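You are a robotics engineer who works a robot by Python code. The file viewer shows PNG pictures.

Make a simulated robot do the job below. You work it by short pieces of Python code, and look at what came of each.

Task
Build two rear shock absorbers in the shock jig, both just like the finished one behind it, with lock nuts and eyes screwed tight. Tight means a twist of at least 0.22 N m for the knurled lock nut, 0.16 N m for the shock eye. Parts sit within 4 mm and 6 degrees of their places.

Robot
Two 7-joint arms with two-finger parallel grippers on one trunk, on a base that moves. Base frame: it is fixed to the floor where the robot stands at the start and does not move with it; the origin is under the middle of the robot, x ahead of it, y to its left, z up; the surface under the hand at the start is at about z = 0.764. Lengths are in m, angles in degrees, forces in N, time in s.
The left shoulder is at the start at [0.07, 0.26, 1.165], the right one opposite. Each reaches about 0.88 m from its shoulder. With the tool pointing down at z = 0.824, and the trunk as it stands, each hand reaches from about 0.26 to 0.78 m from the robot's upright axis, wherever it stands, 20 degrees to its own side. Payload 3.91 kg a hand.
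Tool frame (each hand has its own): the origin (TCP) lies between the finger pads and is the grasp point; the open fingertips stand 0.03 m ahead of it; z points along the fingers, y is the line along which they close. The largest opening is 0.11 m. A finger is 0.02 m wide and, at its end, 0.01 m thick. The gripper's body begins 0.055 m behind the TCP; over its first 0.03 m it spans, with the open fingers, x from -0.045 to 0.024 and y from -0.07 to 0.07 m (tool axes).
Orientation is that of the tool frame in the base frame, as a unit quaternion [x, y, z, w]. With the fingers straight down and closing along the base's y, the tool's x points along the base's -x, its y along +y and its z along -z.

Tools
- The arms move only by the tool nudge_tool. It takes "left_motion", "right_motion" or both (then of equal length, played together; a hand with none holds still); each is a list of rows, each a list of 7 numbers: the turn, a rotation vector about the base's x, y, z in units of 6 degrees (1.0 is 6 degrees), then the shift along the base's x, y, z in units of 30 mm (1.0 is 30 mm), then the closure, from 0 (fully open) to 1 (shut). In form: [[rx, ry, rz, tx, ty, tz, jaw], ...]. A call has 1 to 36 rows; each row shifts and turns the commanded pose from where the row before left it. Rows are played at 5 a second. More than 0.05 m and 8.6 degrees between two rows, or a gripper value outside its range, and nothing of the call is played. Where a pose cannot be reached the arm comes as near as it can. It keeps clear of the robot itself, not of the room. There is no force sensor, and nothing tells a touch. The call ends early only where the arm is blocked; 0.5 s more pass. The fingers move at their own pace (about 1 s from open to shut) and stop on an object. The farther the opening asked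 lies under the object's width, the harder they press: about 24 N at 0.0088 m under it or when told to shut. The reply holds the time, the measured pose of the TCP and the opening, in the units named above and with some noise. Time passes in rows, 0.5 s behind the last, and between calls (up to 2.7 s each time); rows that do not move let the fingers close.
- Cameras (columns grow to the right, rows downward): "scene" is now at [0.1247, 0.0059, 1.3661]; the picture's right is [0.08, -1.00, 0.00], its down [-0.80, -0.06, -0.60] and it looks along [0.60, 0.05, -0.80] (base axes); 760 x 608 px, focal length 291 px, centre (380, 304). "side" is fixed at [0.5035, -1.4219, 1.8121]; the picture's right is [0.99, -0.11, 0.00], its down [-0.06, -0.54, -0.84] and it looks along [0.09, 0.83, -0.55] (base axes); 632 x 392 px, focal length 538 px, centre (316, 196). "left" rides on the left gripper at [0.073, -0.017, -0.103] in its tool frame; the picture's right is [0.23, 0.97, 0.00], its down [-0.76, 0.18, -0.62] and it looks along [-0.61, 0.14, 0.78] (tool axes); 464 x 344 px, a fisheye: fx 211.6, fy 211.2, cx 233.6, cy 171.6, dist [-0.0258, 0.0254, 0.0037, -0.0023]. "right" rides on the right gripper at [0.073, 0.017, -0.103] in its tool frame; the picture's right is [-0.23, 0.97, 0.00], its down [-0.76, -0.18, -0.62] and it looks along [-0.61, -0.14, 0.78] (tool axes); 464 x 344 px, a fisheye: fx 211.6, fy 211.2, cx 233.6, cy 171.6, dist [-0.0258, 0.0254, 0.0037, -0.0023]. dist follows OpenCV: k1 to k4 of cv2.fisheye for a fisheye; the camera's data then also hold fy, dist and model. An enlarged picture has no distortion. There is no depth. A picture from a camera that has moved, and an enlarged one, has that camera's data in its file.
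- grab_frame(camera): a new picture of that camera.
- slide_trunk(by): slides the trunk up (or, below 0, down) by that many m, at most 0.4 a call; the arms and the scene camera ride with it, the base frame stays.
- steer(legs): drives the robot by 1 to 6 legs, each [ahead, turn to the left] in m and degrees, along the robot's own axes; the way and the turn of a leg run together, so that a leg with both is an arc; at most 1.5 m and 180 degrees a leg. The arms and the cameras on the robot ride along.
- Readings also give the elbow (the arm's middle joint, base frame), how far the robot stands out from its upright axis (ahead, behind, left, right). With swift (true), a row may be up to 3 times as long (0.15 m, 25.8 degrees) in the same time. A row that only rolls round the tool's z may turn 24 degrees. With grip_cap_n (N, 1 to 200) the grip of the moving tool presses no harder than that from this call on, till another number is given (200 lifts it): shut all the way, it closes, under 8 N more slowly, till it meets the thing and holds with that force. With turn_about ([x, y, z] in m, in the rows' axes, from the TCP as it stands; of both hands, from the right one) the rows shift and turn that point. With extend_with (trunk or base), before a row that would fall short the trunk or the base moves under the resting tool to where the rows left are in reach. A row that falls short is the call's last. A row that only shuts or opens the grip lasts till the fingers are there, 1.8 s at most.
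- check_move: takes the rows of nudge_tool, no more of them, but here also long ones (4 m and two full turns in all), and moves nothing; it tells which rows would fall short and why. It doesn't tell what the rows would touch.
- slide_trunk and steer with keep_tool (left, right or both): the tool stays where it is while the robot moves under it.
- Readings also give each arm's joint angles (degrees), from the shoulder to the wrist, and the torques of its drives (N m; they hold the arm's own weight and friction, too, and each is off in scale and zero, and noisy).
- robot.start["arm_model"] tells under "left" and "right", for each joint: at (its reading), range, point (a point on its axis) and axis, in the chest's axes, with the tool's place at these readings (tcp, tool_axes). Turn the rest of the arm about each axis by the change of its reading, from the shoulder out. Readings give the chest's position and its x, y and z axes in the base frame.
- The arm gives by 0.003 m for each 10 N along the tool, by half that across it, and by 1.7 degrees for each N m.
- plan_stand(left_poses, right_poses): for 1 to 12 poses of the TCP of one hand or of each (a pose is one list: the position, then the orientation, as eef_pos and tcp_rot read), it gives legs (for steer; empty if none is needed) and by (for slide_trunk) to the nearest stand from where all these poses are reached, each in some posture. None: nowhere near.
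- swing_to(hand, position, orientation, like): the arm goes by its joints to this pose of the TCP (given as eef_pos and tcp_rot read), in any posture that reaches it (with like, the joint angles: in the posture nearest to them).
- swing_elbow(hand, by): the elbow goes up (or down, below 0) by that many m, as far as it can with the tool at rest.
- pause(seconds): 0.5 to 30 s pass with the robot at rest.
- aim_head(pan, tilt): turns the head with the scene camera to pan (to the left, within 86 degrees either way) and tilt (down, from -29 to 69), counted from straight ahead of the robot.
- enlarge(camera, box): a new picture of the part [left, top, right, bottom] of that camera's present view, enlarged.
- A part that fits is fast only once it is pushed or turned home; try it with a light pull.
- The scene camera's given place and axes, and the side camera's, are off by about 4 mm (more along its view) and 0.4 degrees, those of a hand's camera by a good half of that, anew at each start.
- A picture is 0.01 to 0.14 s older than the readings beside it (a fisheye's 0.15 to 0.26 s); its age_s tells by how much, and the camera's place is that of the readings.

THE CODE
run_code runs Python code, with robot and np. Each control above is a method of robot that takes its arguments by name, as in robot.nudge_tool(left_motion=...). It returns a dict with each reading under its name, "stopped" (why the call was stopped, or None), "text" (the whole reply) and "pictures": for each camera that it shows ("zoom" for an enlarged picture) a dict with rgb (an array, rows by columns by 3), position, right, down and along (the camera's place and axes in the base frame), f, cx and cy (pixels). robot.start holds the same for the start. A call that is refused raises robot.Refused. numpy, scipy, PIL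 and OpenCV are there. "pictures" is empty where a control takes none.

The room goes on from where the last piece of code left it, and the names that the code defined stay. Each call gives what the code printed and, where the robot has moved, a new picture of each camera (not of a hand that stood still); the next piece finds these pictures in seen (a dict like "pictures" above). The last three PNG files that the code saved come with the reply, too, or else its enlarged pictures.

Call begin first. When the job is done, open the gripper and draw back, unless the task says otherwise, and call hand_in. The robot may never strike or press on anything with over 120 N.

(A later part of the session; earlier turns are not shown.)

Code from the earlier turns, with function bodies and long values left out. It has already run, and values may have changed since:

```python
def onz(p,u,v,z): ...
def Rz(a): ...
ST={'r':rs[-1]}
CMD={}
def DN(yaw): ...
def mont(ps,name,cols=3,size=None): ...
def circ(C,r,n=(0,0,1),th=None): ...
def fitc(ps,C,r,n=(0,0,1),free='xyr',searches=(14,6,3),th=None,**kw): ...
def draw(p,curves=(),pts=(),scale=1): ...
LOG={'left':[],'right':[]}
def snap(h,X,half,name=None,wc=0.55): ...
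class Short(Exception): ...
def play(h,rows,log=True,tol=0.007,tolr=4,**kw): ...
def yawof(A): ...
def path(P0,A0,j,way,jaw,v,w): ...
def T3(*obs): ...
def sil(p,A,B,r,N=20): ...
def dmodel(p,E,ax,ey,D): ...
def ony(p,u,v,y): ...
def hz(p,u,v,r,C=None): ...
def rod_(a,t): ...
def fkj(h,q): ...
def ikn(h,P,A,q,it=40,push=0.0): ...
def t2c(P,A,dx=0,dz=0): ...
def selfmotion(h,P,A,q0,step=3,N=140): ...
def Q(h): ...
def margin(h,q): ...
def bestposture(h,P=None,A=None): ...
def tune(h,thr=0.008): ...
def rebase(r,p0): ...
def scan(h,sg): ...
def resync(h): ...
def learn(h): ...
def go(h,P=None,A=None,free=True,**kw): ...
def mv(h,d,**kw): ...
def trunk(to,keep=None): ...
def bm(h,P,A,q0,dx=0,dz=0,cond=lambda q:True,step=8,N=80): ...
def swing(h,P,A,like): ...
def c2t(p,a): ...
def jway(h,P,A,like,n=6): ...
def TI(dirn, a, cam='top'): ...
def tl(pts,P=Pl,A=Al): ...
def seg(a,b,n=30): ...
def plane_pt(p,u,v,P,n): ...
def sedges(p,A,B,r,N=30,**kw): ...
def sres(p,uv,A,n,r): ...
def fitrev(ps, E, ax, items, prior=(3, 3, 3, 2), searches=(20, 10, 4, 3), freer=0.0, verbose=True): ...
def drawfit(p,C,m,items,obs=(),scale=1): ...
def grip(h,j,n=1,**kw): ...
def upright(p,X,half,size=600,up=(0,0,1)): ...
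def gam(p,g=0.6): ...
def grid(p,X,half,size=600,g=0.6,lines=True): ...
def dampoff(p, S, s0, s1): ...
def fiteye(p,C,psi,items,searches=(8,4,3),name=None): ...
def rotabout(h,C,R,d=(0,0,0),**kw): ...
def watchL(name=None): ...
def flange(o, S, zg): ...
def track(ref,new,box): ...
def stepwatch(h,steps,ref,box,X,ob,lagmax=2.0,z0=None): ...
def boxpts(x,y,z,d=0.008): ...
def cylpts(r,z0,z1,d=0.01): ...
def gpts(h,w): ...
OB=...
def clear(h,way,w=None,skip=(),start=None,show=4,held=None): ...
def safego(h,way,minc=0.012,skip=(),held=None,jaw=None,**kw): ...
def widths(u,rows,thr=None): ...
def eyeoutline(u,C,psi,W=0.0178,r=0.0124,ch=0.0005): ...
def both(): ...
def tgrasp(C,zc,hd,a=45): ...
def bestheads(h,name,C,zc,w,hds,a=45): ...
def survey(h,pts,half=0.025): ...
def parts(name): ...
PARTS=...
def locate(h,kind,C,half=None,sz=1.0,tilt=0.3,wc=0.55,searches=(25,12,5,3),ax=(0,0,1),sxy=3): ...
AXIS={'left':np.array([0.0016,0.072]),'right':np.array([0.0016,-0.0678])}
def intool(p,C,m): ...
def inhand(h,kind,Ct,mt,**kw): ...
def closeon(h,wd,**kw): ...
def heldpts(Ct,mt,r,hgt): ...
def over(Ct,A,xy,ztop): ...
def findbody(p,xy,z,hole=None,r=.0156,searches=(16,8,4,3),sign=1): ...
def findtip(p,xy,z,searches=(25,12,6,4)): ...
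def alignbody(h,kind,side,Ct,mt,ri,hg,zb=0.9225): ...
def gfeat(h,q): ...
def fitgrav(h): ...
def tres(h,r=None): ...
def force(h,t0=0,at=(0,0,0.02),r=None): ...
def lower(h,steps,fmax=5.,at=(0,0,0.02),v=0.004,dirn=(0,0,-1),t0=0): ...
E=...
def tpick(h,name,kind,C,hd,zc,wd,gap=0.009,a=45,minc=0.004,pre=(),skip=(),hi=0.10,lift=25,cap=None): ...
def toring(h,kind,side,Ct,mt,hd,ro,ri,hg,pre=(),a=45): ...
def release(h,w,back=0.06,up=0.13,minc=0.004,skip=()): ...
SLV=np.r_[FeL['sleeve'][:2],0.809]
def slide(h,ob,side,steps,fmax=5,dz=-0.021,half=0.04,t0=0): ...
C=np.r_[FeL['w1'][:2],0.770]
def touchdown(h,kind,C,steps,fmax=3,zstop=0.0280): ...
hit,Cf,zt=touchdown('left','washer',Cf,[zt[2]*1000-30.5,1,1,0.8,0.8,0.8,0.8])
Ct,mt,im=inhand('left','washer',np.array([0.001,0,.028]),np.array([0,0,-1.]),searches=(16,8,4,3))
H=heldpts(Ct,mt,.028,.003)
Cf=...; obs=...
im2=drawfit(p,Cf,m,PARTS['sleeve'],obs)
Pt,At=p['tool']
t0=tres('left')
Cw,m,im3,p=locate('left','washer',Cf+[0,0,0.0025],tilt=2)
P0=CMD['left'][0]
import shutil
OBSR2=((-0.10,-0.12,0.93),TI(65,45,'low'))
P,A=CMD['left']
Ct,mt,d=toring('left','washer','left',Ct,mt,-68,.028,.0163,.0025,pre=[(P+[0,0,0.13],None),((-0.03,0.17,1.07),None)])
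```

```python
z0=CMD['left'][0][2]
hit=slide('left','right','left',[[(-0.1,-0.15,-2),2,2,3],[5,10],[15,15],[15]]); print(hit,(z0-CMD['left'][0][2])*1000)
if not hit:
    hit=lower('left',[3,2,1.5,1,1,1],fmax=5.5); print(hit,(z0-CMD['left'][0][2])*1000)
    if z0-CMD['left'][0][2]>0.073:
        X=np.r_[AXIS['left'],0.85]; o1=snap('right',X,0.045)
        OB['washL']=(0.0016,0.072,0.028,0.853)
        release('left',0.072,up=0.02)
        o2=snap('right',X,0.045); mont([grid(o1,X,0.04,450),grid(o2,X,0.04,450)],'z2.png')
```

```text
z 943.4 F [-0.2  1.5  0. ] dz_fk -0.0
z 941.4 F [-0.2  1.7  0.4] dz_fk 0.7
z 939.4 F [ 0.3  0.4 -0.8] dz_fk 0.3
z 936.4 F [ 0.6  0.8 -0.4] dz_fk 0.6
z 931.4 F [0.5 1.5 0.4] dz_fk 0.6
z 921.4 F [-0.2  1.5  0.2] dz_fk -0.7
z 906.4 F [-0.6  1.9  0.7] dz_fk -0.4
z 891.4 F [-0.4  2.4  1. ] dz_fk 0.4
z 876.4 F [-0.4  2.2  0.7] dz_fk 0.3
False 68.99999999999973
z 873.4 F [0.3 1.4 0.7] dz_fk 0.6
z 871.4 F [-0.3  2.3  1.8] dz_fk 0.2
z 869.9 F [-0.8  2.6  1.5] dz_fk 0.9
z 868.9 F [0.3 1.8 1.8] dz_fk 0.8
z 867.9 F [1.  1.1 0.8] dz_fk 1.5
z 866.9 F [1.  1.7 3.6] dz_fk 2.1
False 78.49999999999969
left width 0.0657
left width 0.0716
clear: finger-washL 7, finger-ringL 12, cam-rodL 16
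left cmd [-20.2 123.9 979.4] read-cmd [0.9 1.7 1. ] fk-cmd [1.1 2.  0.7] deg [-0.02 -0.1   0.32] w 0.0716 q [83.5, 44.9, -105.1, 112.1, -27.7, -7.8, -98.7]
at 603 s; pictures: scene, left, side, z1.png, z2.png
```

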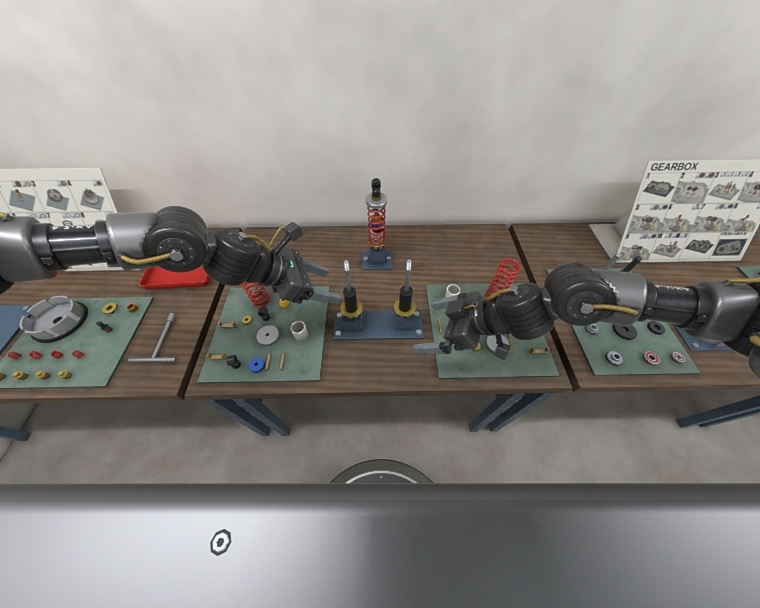

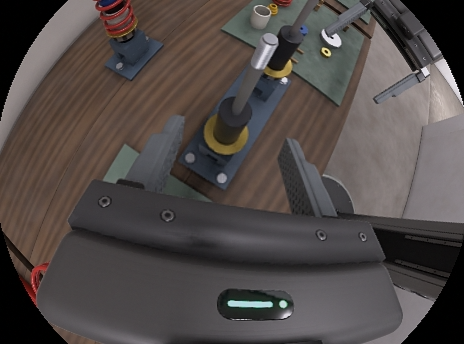

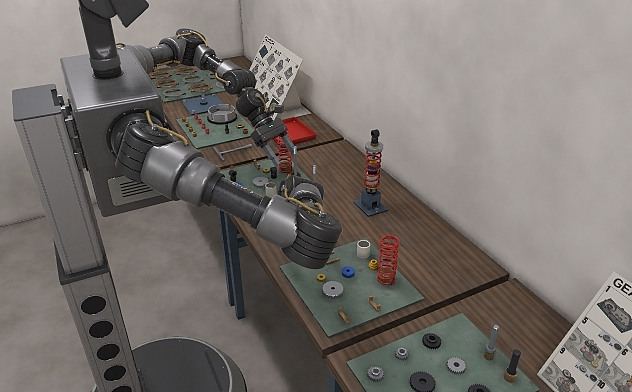

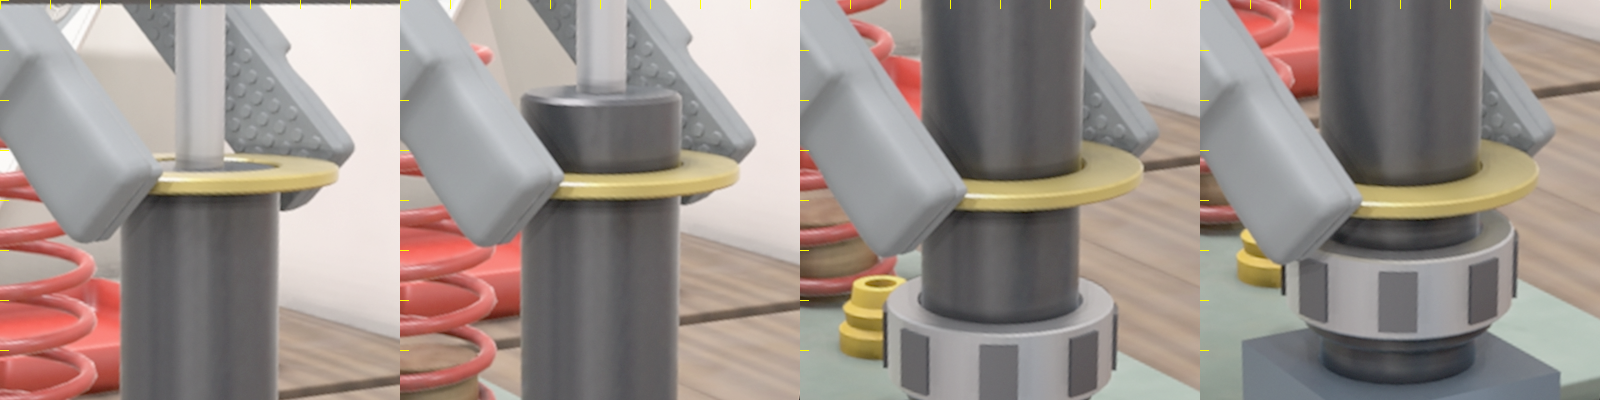

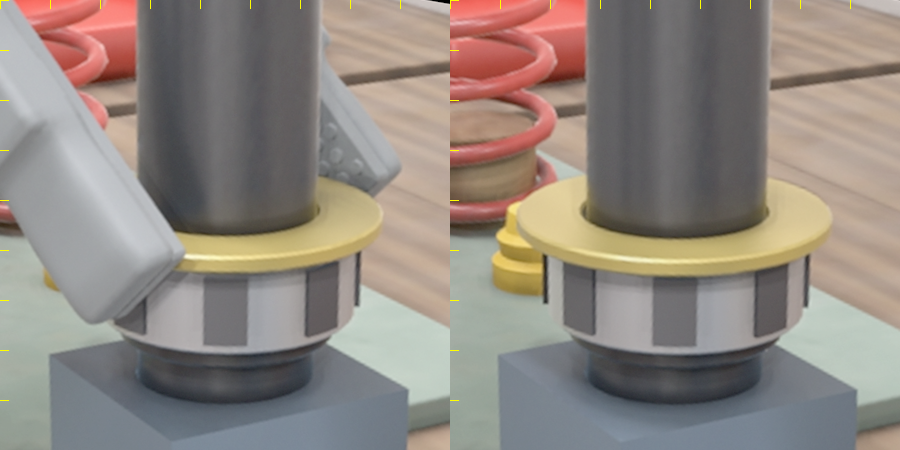

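```python
PARTS['sleeve']=[('circ',0,.0192,'far',-1),('circ',0,.0163,'near',1),('circ',-.041,.0163,'far',1)]
C=np.array([-0.0287,0.2158,0.809])
Ct,mt=tpick('left','sleeveL','sleeve',C,-65,0.781,0.0385,gap=0.012,pre=[((-0.04,0.20,0.97),None)],hi=0.08)
shutil.copy('z1.png','z2.png')
P,A=CMD['left']
Ct,mt,d=toring('left','sleeve','left',Ct,mt,-68,.0192,.0163,.0415,pre=[(P+[0,0,0.13],None),((-0.03,0.17,1.09),None)])
```

```text
left width 0.0506
clear: finger-rodL 32, finger-bodyL 43, body-eye1 51
left cmd [-34.7 228.6 844.3] read-cmd [-0.8  0.9  0.5] fk-cmd [-1.7  0.3  0.8] deg [-0.11 -0.04  0.25] w 0.0506 q [65.9, 53.0, -107.4, 99.4, -14.0, 0.5, -118.9]
fit [-28.6  215.23 808.93] axis [-0.0023  0.0037  1.    ] dr [-0.  0.  0.] n 122 inl 0.98
clear: body-eye1 19, body-capL 37, finger-capL 38
left cmd [-34.6 228.1 809.3] read-cmd [-0.7  0.3  1. ] fk-cmd [-0.9 -0.1  0.5] deg [-0.11 -0.04  0.25] w 0.0506 q [61.9, 50.3, -107.6, 94.0, -10.9, 2.0, -121.2]
fit [-29.63 215.96 808.67] axis [0.0003 0.0039 1.    ] dr [-0.  0.  0.] n 123 inl 0.96
offset [-0.67  0.59 -0.5 ] F [-1.2  2.8  2.7]
left width 0.0439
left width 0.0374
left cmd [-35.3 228.7 834.4] read-cmd [ 0.6  1.7 -0.6] fk-cmd [0.2 2.3 0.7] deg [-0.15  0.    0.1 ] w 0.0374 q [64.4, 52.5, -106.8, 97.8, -13.5, 0.9, -119.8]
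fit [-29.12 216.93 833.57] axis [0.001  0.0035 1.    ] dr [-0.  0.  0.] n 101 inl 0.98
in hand [ 9.36 -0.04 10.16] tilt from vertical [0.06 0.2 ]
clear: held-rodL 20, held-table 24, finger-rodL 36
left cmd [  -3.6   84.8 1087.1] read-cmd [ 1.7 -1.   0.2] fk-cmd [0.7 0.5 0.6] deg [ 0.02 -0.19  0.11] w 0.0374 q [94.4, 39.9, -95.8, 113.9, -41.1, -3.9, -83.8]
clear: finger-rodL 14, finger-bodyL 23, body-rodL 31
left cmd [ -3.6  84.8 974.1] read-cmd [-0.4  0.4  1.2] fk-cmd [-0.3  0.4  2.1] deg [ 0.02 -0.19  0.11] w 0.0374 q [80.4, 38.7, -99.9, 107.9, -31.1, -9.8, -97.6]
fit [  1.41  72.14 974.04] axis [-0.0047  0.0002  1.    ] dr [-0.  0. -0.] n 76 inl 0.97
body [  1.25  72.06 922.5 ] res 0.026 n 37
in hand [ 9.35  0.01 10.27] tilt [-0.27  0.01] move by [ -0.36  -0.07 -10.04]
fit [  1.04  72.05 967.59] axis [-0.0185  0.0014  0.9998] dr [-0.  0. -0.] n 79 inl 0.9
body [  0.9  71.9 922.5] res 0.018 n 23
in hand [ 9.31  0.03 10.31] tilt [-1.06  0.08] move by [-0.9 -0.1 -3.6]
fit [  0.77  71.26 967.55] axis [-0.0086  0.0045  1.    ] dr [-0.  0.  0.] n 69 inl 0.97
body [  1.38  71.96 922.5 ] res 0.024 n 37
in hand [ 9.34 -0.01 10.3 ] tilt [-0.5   0.26] move by [ 0.25  0.89 -3.55]
fit [  0.89  72.47 967.54] axis [0.0065 0.0059 1.    ] dr [-0.  0. -0.] n 75 inl 0.95
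body [  1.45  72.52 922.5 ] res 0.019 n 30
in hand [ 9.32 -0.03 10.34] tilt [0.37 0.34] move by [ 0.83  0.3  -3.54]
at 621 s; pictures: scene, left, side, z2.png, z1.png
```

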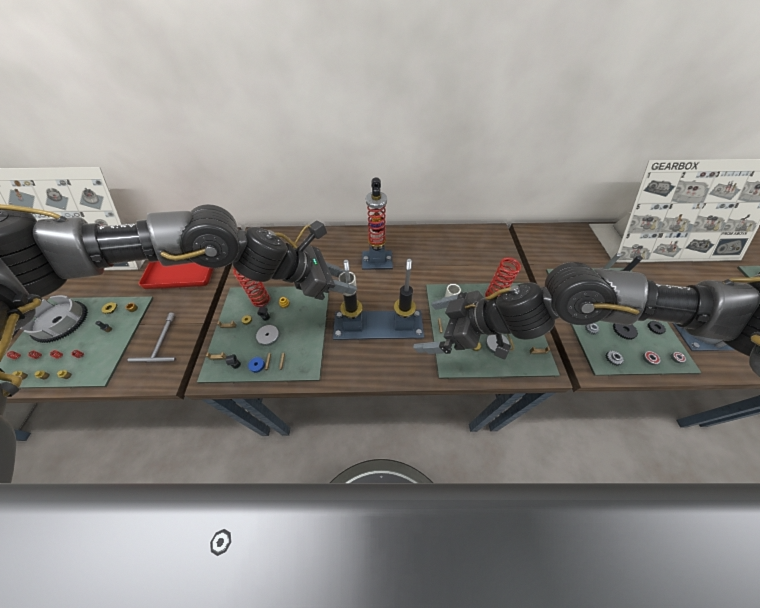

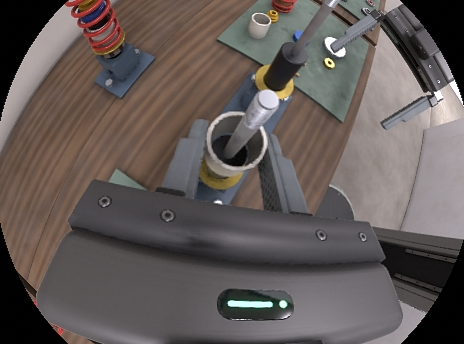

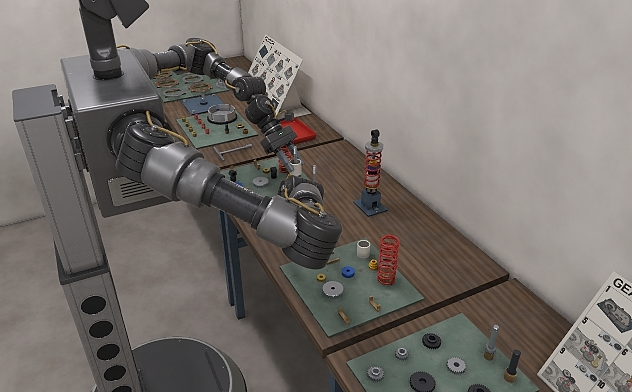

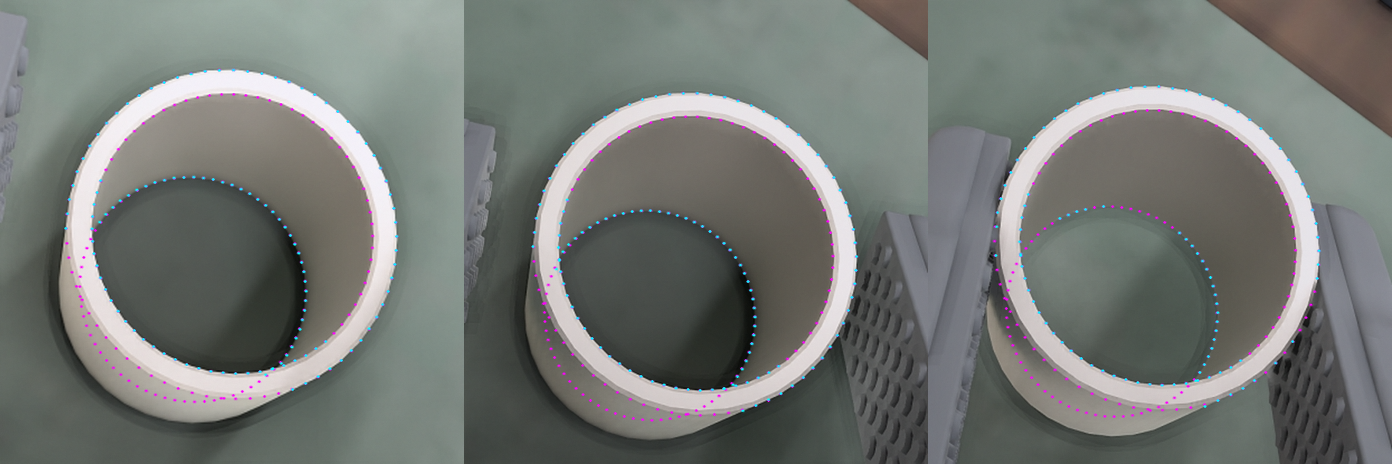

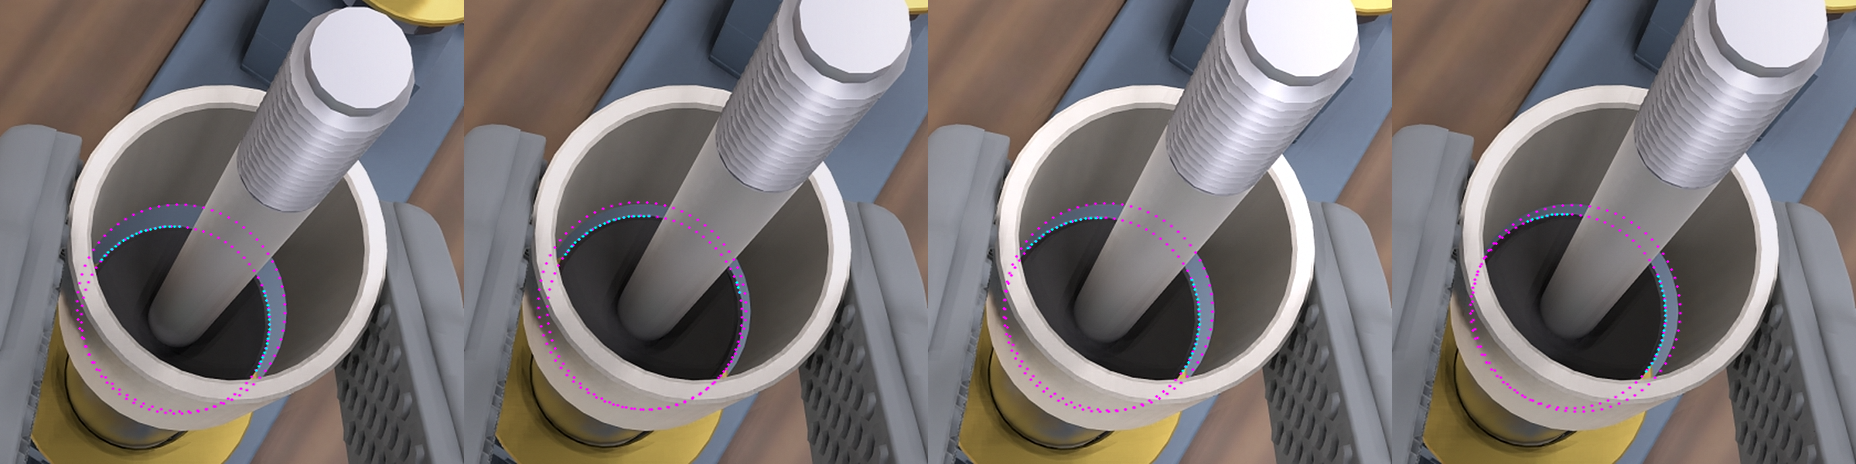

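```python
PARTS['sleeve']=[('circ',0,.0192,'far',-1),('circ',0,.0163,'near',1),('circ',-.041,.0163,'far',(1,0,-1))]
P,A=CMD['left']; mt=A.T@np.array([0,0,1.])
Ct,mt,d,im=alignbody('left','sleeve','left',Ct,mt,.0163,.0415)
XO=np.r_[AXIS['left'],0.93]; o=snap('right',XO,0.04); mont([im,grid(o,XO,0.035,464)],'z2.png')
```

```text
fit [  1.87  73.19 967.36] axis [-0.0019  0.0011  1.    ] dr [-0.  0.  0.] n 98 inl 0.98
body [  1.43  72.33 922.5 ] res 0.019 n 21
in hand [ 9.39  0.   10.21] tilt [-0.11  0.06] move by [-0.52 -0.82 -3.36]
at 621 s; pictures: z2.png
```

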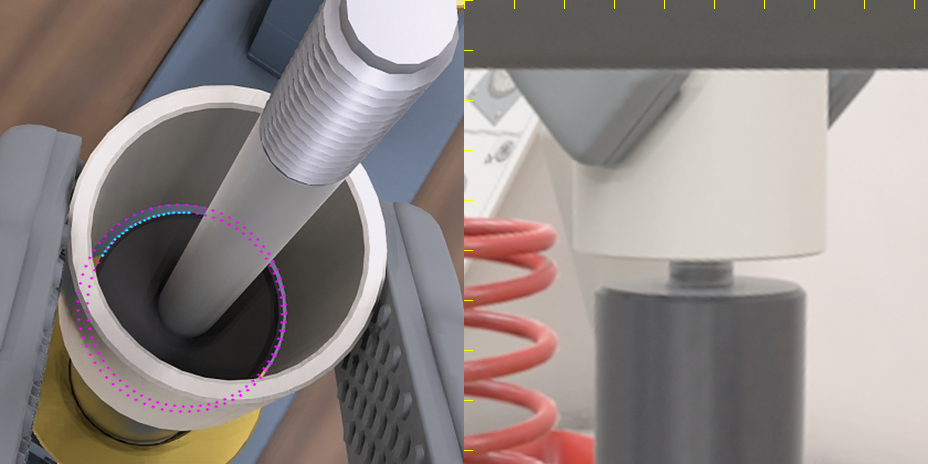

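```python
def refine(h,kind,side,Ct,mt,ri,hg,n=4,tol=0.45):
    for i in range(n):
        Ct,mt,d,im=alignbody(h,kind,side,Ct,mt,ri,hg)
        if np.linalg.norm(d[:2])<tol or i==n-1: break
        mv(h,(0.7*d[0],0.7*d[1],0),quiet=True)
    return Ct,mt,d,im
Ct,mt,d,im=refine('left','sleeve','left',Ct,mt,.0163,.0415)
z0=CMD['left'][0][2]
hit=slide('left','right','left',[[2,2,2,3],[5,10],[10,10,10],[12]],dz=-0.035); print(hit,(z0-CMD['left'][0][2])*1000)
```

```text
fit [  1.87  73.19 967.36] axis [-0.0019  0.0012  1.    ] dr [-0.  0.  0.] n 99 inl 0.98
body [  1.43  72.32 922.5 ] res 0.021 n 21
in hand [ 9.39 -0.   10.21] tilt [-0.11  0.07] move by [-0.52 -0.82 -3.36]
fit [  0.84  72.24 967.69] axis [-0.0024  0.0007  1.    ] dr [-0.  0.  0.] n 99 inl 0.98
body [  0.95  71.89 922.5 ] res 0.061 n 41
in hand [ 9.4  -0.02 10.2 ] tilt [-0.14  0.04] move by [ 0.01 -0.31 -3.69]
z 965.6 F [-0.8  1.8  1. ] dz_fk 0.5
z 963.6 F [-0.9  1.9  1.2] dz_fk 1.1
z 961.6 F [-0.2  1.1  0.5] dz_fk 0.7
z 958.6 F [-0.3  1.7  0.7] dz_fk 0.7
z 953.6 F [-0.3  1.   0.5] dz_fk 0.6
z 943.6 F [-0.7  1.6  1.1] dz_fk 0.6
z 933.6 F [-0.2  1.2  0.7] dz_fk -0.0
z 923.6 F [-0.3  1.2  0.5] dz_fk -0.1
z 913.6 F [-1.1  2.5  1.8] dz_fk 0.3
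z 901.6 F [-1.   2.8  2. ] dz_fk 0.5
False 66.00000000000006
at 630 s; pictures: scene, left, side, z1.png
```

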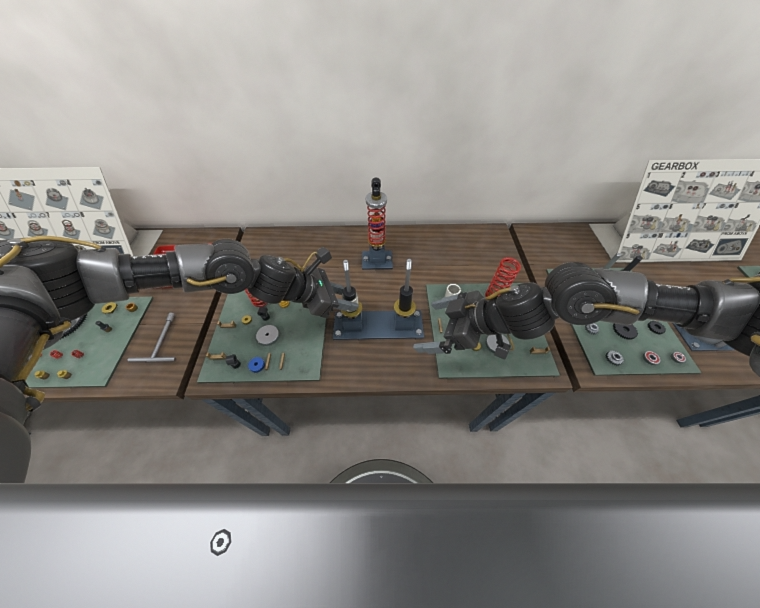

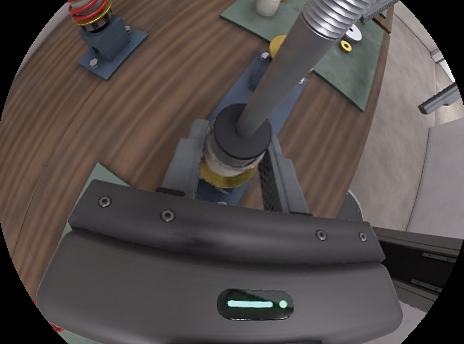

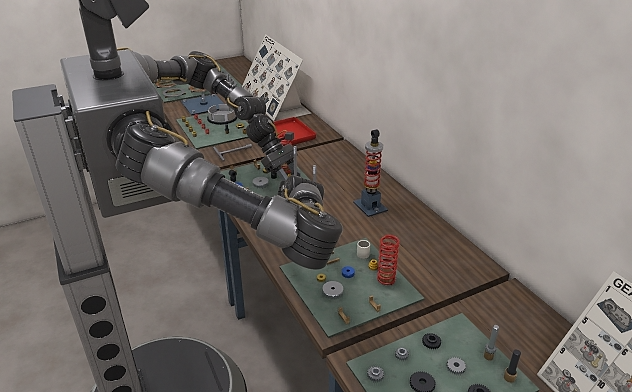

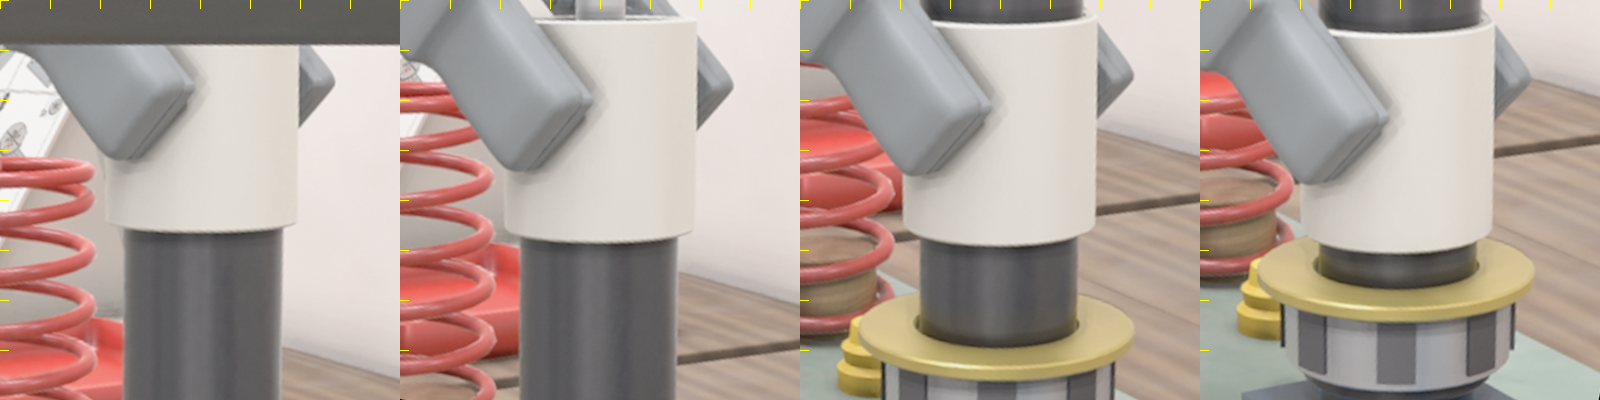

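```python
hit=lower('left',[3,2,1.5,1,1,1,1],fmax=5.5); print(hit,(z0-CMD['left'][0][2])*1000)
OB['slvL']=(0.0016,0.072,0.0195,0.895)
release('left',0.056,up=0.02)
X=np.r_[AXIS['left'],0.875]; o2=snap('right',X,0.06); mont([grid(o2,X,0.055,500)],'z2.png')
LV=[]; LP=dict(blue=(-0.119,0.316,0.78),eye2=(-0.116,0.371,0.795),eye1=(0.027,0.325,0.795),nut=(0.017,0.374,0.775),bump=(0.076,0.279,0.78))
safego('left',[((-0.05,0.22,0.97),TI(-70,30)),((-0.06,0.30,0.90),DN(-90))],jaw=0.1); LV.append({k:snap('left',X,0.03) for k,X in LP.items()})
safego('left',[((-0.06,0.30,0.90),DN(90))]); LV.append({k:snap('left',X,0.03) for k,X in LP.items()})
mont(list(LV[0].values())+list(LV[1].values()),'z1.png',5,size=370)
```

```text
z 898.6 F [-0.7  2.4  1.6] dz_fk 0.4
z 896.6 F [-0.8  2.9  1.9] dz_fk 0.5
z 895.1 F [-0.9  2.5  1.8] dz_fk 1.5
z 894.1 F [-1.   2.9  2. ] dz_fk 0.1
z 893.1 F [-1.2  2.9  4.5] dz_fk 1.6
z 892.1 F [-1.3  3.2  7.2] dz_fk 3.3
True 75.50000000000001
left width 0.0505
left width 0.0562
clear: finger-slvL 8, finger-washL 11, finger-bodyL 12
left cmd [ -20.1  124.4 1004.5] read-cmd [-0.6 -0.2 -1. ] fk-cmd [-1.8 -0.1 -0.6] deg [ 0.01 -0.23 -0.27] w 0.0562 q [82.2, 45.9, -97.3, 114.2, -34.8, -7.7, -97.1]
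clear: finger-rodL 52, finger-eye1 56, finger-springL 69
left cmd [-60. 300. 900.] read-cmd [ 0.8 -0.4  1. ] fk-cmd [-0.6  0.6  0.5] deg [-0.25 -0.04 -0.06] w 0.0991 q [88.7, 41.5, -112.5, 104.6, -67.3, -6.7, -117.2]
clear: finger-eye2 56, finger-eye1 56, finger-springL 67
left cmd [-60. 300. 900.] read-cmd [ 0.6 -0.4  1.2] fk-cmd [ 0.8 -0.6  1.3] deg [ 0.13 -0.19  0.19] w 0.0991 q [85.4, 42.0, -107.2, 103.8, -71.1, -8.2, 62.1]
at 646 s; pictures: scene, left, side, z2.png, z1.png
```

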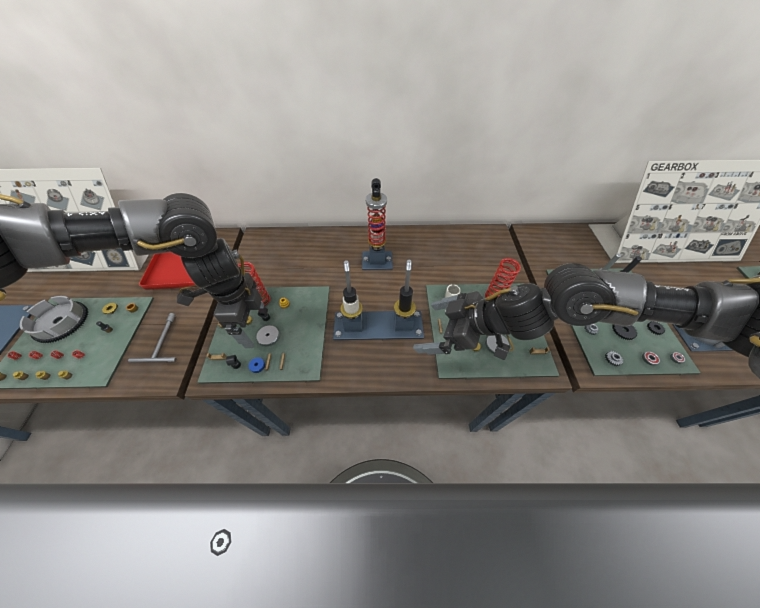

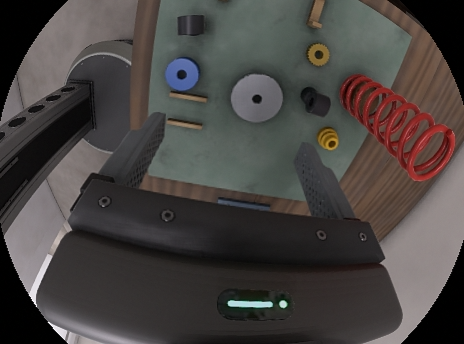

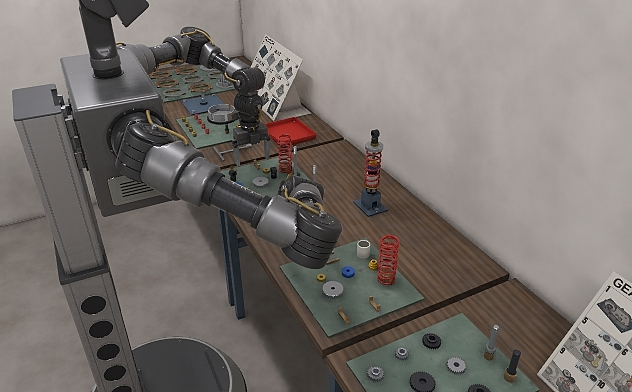

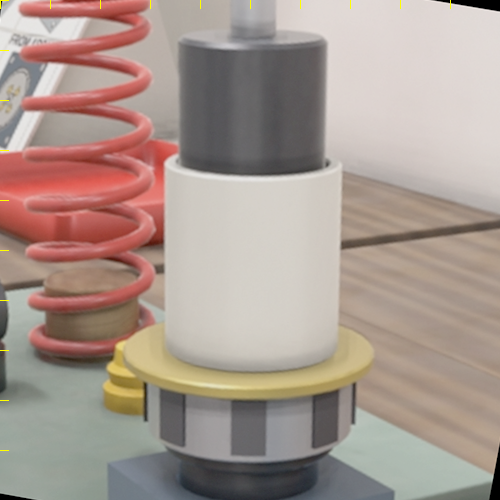

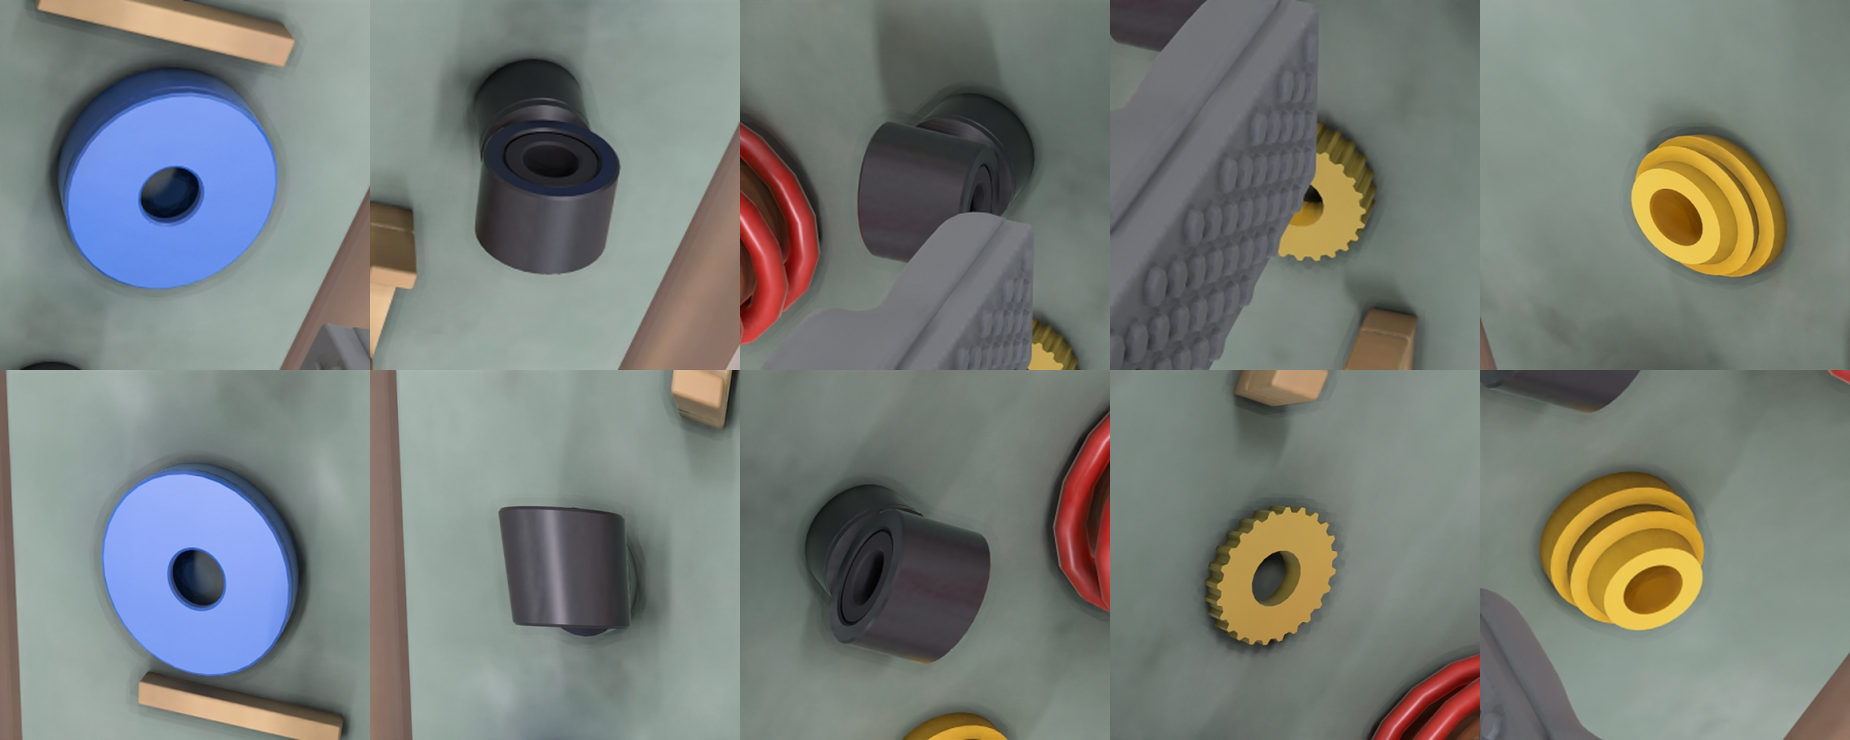

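```python
k=464/370
Bl=T3((LV[0]['blue'],171*k,194*k),(LV[1]['blue'],197*k,208*k))
Bu=T3((LV[0]['bump'],196*k,217*k),(LV[1]['bump'],173*k,220*k))
Nu=onz(LV[1]['nut'],166*k,208*k,0.7775); print(Nu)
x,e,_=fitc([LV[0]['bump'],LV[1]['bump']],Bu,0.005,free='xyzr',searches=(10,5,3),sign=1); print('bump hole',x*1000)
x2,e,_=fitc([LV[0]['bump'],LV[1]['bump']],x[:3],0.0085,free='r',searches=(10,5,3),sign=-1); print('bump top',x2*1000)
OB['bumpL']=(Bu[0],Bu[1],0.014,Bu[2]); OB['blueL']=(Bl[0],Bl[1],0.0187,0.780); OB['nutL']=(Nu[0],Nu[1],0.0125,0.778)
for i in range(6): OB['barA%d'%i]=(-0.131+0.008*i,0.2875,0.004,0.775); OB['barB%d'%i]=(-0.131+0.008*i,0.2535,0.004,0.775)
A=DN(90); C=np.r_[Bl[:2],0.7795]; grip('left',1-0.049/0.11)
safego('left',[(np.r_[C[:2],0.88],A),(np.r_[C[:2],0.835],A)])
Cf,m,im,p=locate('left','blue',C)
safego('left',[(np.r_[Cf[:2],Cf[2]+0.021],A)],minc=0.002,skip=('blueL',),v=0.012)
Cf,m,im2,p=locate('left','blue',Cf); Ct,mt=intool(p,Cf,m); print(Ct*1000); mont([im,im2],'z1.png')
```

```text
[-119.1  315.4  780.2] [0.8 0.8]
[ 73.8 278.6 789.8] [0.7 0.7]
[0.0165 0.3744 0.7775]
bump hole [ 74.5994 278.9701 789.5944   5.3609]
bump top [ 74.5994 278.9701 789.5944   8.9735]
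left width 0.0486
clear: finger-blueL 26, finger-capL 33, finger-barA5 33
left cmd [-119.1  315.4  835. ] read-cmd [ 1.6 -1.4 -0.7] fk-cmd [ 2.3 -1.8  0.1] deg [ 0.16 -0.03  0.1 ] w 0.0486 q [75.8, 46.0, -108.7, 108.4, -65.2, -18.4, 61.1]
fit [-120.51  315.61  780.12] axis [-0.      0.0013  1.    ] dr [0. 0.] n 81 inl 1.0
clear: finger-table 3, finger-barA5 14, finger-barA4 14
left cmd [-120.5  315.6  801.1] read-cmd [ 0.3 -0.2  0.7] fk-cmd [0.2 0.1 0.4] deg [0.09 0.06 0.1 ] w 0.0486 q [71.6, 45.2, -109.2, 104.3, -61.3, -20.3, 57.3]
fit [-118.67  314.35  779.96] axis [0.0008 0.0015 1.    ] dr [-0.  0.] n 81 inl 0.99
[-1.2353  1.703  21.4889]
at 650 s; pictures: scene, left, side, z1.png
```

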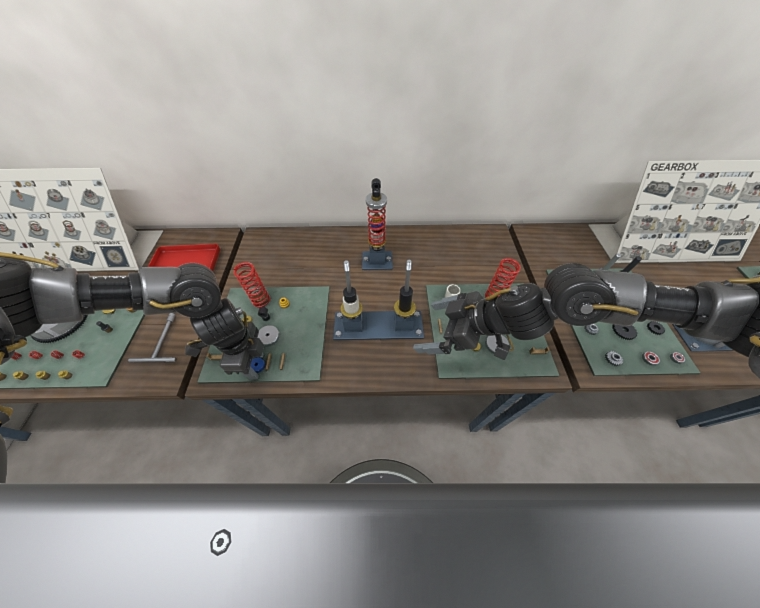

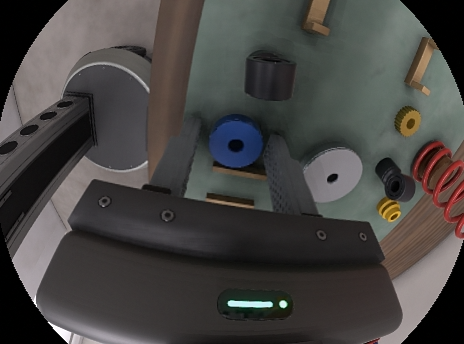

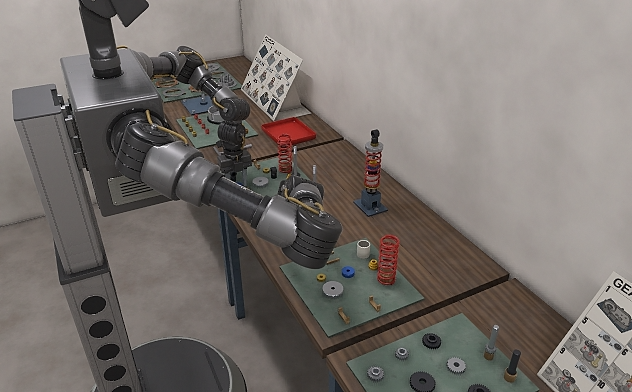

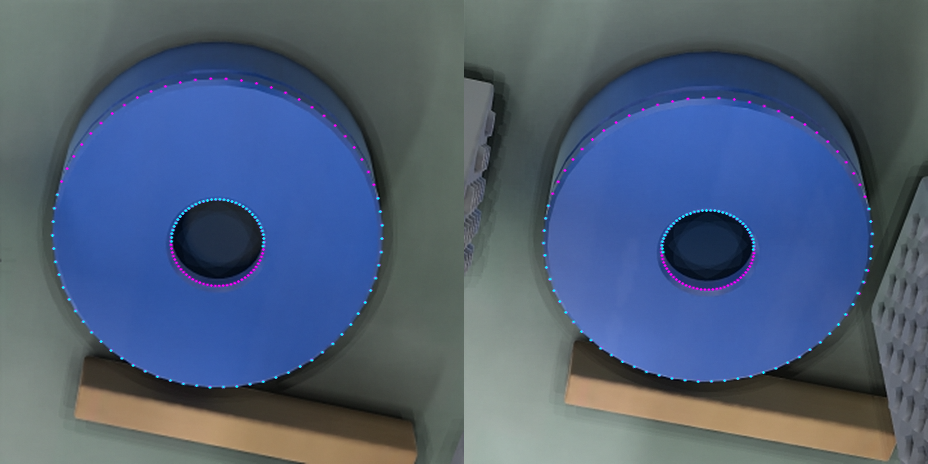

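```python
P,A=CMD['left']; mv('left',A@(Ct*[1,1,0])*1000,quiet=True)
closeon('left',0.0375); zp=CMD['left'][0][2]; mv('left',(0,0,30),v=0.01); OB.pop('blueL')
Ct,mt,im=inhand('left','blue',Ct*[0,0,1],mt,searches=(16,8,4,3))
SPOT=np.array([-0.065,0.195]); H=heldpts(Ct,mt,.0187,.0125); A=DN(20); P0=CMD['left'][0]
safego('left',[(np.r_[P0[:2],0.87],None),(np.r_[SPOT,0.87],A),(np.r_[SPOT,zp+0.004],A)],held=H,minc=0.002)
t0=tres('left'); hit=lower('left',[2,1,1,1,1],fmax=3,t0=t0,at=(0,0,.03),v=0.002)
grip('left',1-0.042/0.11); grip('left',1-0.049/0.11); mv('left',(0,0,20),v=0.008)
Cb,m,im2,p=locate('left','blue',np.r_[SPOT,0.780]); OB['blueL']=(Cb[0],Cb[1],0.0187,0.780); mont([im,im2],'z1.png')
for hd in (-80,-65,-50): 
    P,A=tgrasp(Cb,0.770,hd); clear('left',[(P,A)],w=0.049,start=(P+[0,0,0.08],A),skip=('blueL','table'))
```

```text
left width 0.0423
left width 0.0364
left cmd [-118.8  314.4  831.2] read-cmd [0.7 0.5 0.2] fk-cmd [ 1.1 -0.2  0.7] deg [-0.01 -0.    0.09] w 0.0364 q [74.8, 46.2, -107.8, 108.1, -65.4, -18.8, 60.6]
fit [-118.43  314.19  809.47] axis [0.0063 0.0108 0.9999] dr [-0.  0.] n 76 inl 0.93
in hand [-0.4   0.05 21.8 ] tilt from vertical [0.36 0.62]
clear: held-table 3, finger-table 7, held-eye2 22
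left cmd [-65.  195.  805.2] read-cmd [ 0.9 -1.4 -0.9] fk-cmd [-1.5  0.9 -1.2] deg [-0.11  0.    0.33] w 0.0364 q [76.8, 25.3, -111.7, 93.7, -63.2, -13.6, -1.3]
z 803.1 F [-0.4  0.   1.3] dz_fk -0.0
z 802.1 F [ 0.2  0.  -0.5] dz_fk 1.0
z 801.1 F [0.  0.1 0.3] dz_fk 0.7
z 800.1 F [-0.5  0.3  1.3] dz_fk 1.0
z 799.1 F [-0.5  0.6  4.4] dz_fk 2.1
left width 0.0425
left width 0.0482
left cmd [-64.9 194.9 819.1] read-cmd [1.4 1.7 0.1] fk-cmd [-0.5  1.8  0.3] deg [0.01 0.11 0.3 ] w 0.0482 q [78.3, 25.9, -110.9, 95.6, -64.9, -13.0, 0.1]
fit [-64.46 195.53 779.83] axis [0.001  0.0002 1.    ] dr [-0.  0.] n 81 inl 1.0
clear: body-capL 26, body-barA5 33, body-barA4 33, body-barA3 33
clear: body-capL 28, body-barB0 33, body-barA5 33, body-barB1 33
clear: body-barB0 32, body-barA5 32, body-barB1 32, body-barA4 33
at 663 s; pictures: scene, left, side, z1.png
```

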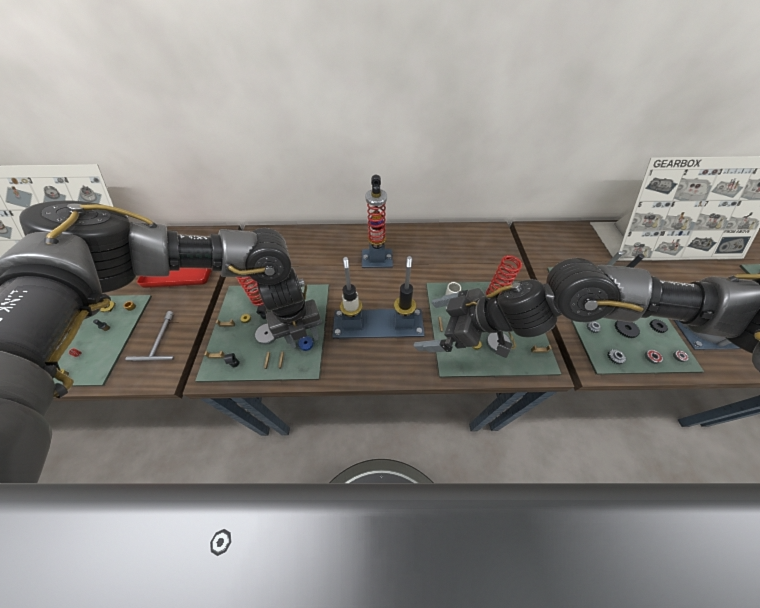

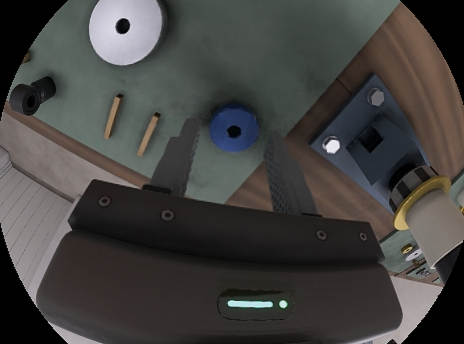

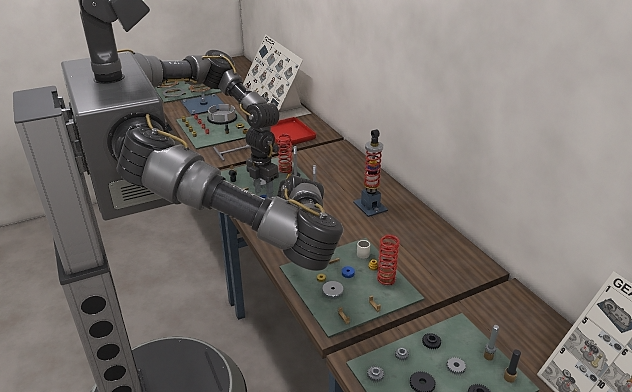

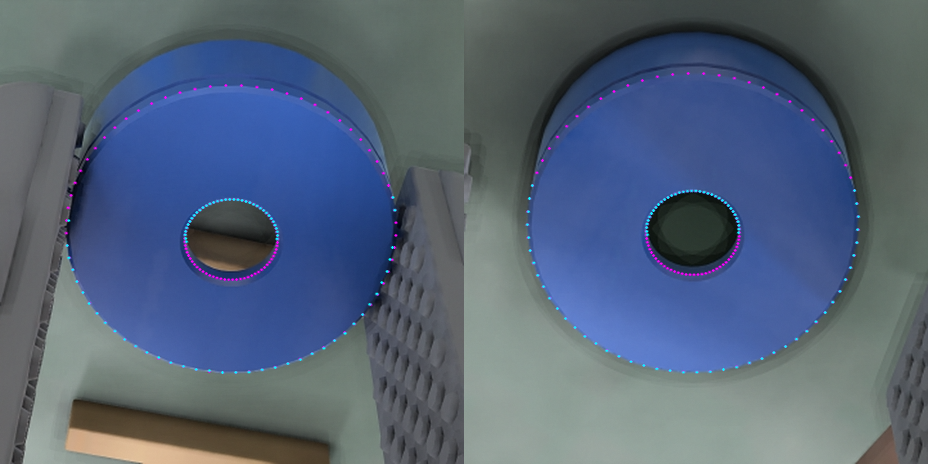

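```python
P0=CMD['left'][0]
Ct,mt=tpick('left','blueL','blue',Cb,-65,0.7692,0.0375,gap=0.0115,pre=[(P0+[0,0,0.05],None)],hi=0.07)
shutil.copy('z1.png','z2.png')
ZT=1.0255
A=TI(-68,45); H=heldpts(Ct,mt,.0187,.0125); P0=CMD['left'][0]; fw=Rz(-68)@[1,0,0]
safego('right',[((-0.10,-0.12,1.02),None)])
safego('left',[(P0+[0,0,0.15],None),((-0.04,0.17,1.06),A),(over(Ct,A,AXIS['left']-0.032*fw[:2],ZT+0.02),A)],held=H)
p=snap('left',np.r_[AXIS['left'],ZT],0.014)
x,e,E=fitc(p,np.r_[AXIS['left'],ZT],.0037,free='xyr',searches=(40,20,10,5),sign=-1); print(x*1000,e)
XO=np.r_[AXIS['left'],ZT]; o=snap('right',XO,0.04)
mont([draw(p,[circ(x[:3],x[3])],E),grid(o,XO,0.035,464)],'z1.png')
```

```text
clear: finger-barB5 29, finger-barB4 32, finger-barB3 35
left cmd [-70.4 208.3 832.5] read-cmd [-0.   0.5  1.2] fk-cmd [-1.2  1.7  1.3] deg [-0.23  0.01 -0.06] w 0.0482 q [66.3, 52.9, -112.6, 105.6, -9.3, -5.7, -118.4]
fit [-64.2  193.74 781.06] axis [0.0001 0.0011 1.    ] dr [0. 0.] n 91 inl 1.0
clear: body-capL 28, body-barB0 32, body-barB1 32
left cmd [-70.2 206.6 797.5] read-cmd [-0.7 -0.   0.4] fk-cmd [-0.9  0.9  2. ] deg [-0.23  0.01 -0.06] w 0.0482 q [62.1, 50.2, -112.6, 100.3, -6.1, -4.2, -120.7]
fit [-64.4  194.82 779.46] axis [-0.0002  0.0001  1.    ] dr [-0.  0.] n 90 inl 1.0
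offset [ 0.15  1.1  -0.2 ] F [-0.3  2.1  2.1]
left width 0.0424
left width 0.0362
left cmd [-70.1 207.7 822.5] read-cmd [0.5 1.8 0.3] fk-cmd [-1.1  2.5  1.2] deg [-0.22  0.01 -0.06] w 0.0362 q [64.7, 52.3, -111.9, 104.1, -8.9, -5.3, -119.2]
fit [-63.92 195.54 804.53] axis [-0.0106  0.0111  0.9999] dr [-0.  0.] n 83 inl 0.94
in hand [-2.83  0.04 22.85] tilt from vertical [-0.61  0.63]
clear: finger-bodyR 46, finger-rodR 57, finger-washR 68
right cmd [-100. -120. 1020.] read-cmd [-0.1  0.3  3.7] fk-cmd [-0.6  1.   3. ] deg [-0.23  0.08  0.21] w 0.1096 q [77.7, 48.0, -87.6, 130.9, -44.7, -19.3, 94.2]
clear: held-rodL 11, held-table 24, finger-table 26
NOT MOVED every row is in reach
Traceback (most recent call last):
  File "code103", line 8, in <module>
    safego('left',[(P0+[0,0,0.15],None),((-0.04,0.17,1.06),A),(over(Ct,A,AXIS['left']-0.032*fw[:2],ZT+0.02),A)],held=H)
    ~~~~~~^^^^^^^^^^^^^^^^^^^^^^^^^^^^^^^^^^^^^^^^^^^^^^^^^^^^^^^^^^^^^^^^^^^^^^^^^^^^^^^^^^^^^^^^^^^^^^^^^^^^^^^^^^^^^
  File "code55", line 10, in safego
    if 'every' not in t or c<minc: print('NOT MOVED',t); raise Short()
                                                         ^^^^^^^^^^^^^
Short
at 675 s; pictures: scene, right, left, side, z1.png, z2.png
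```

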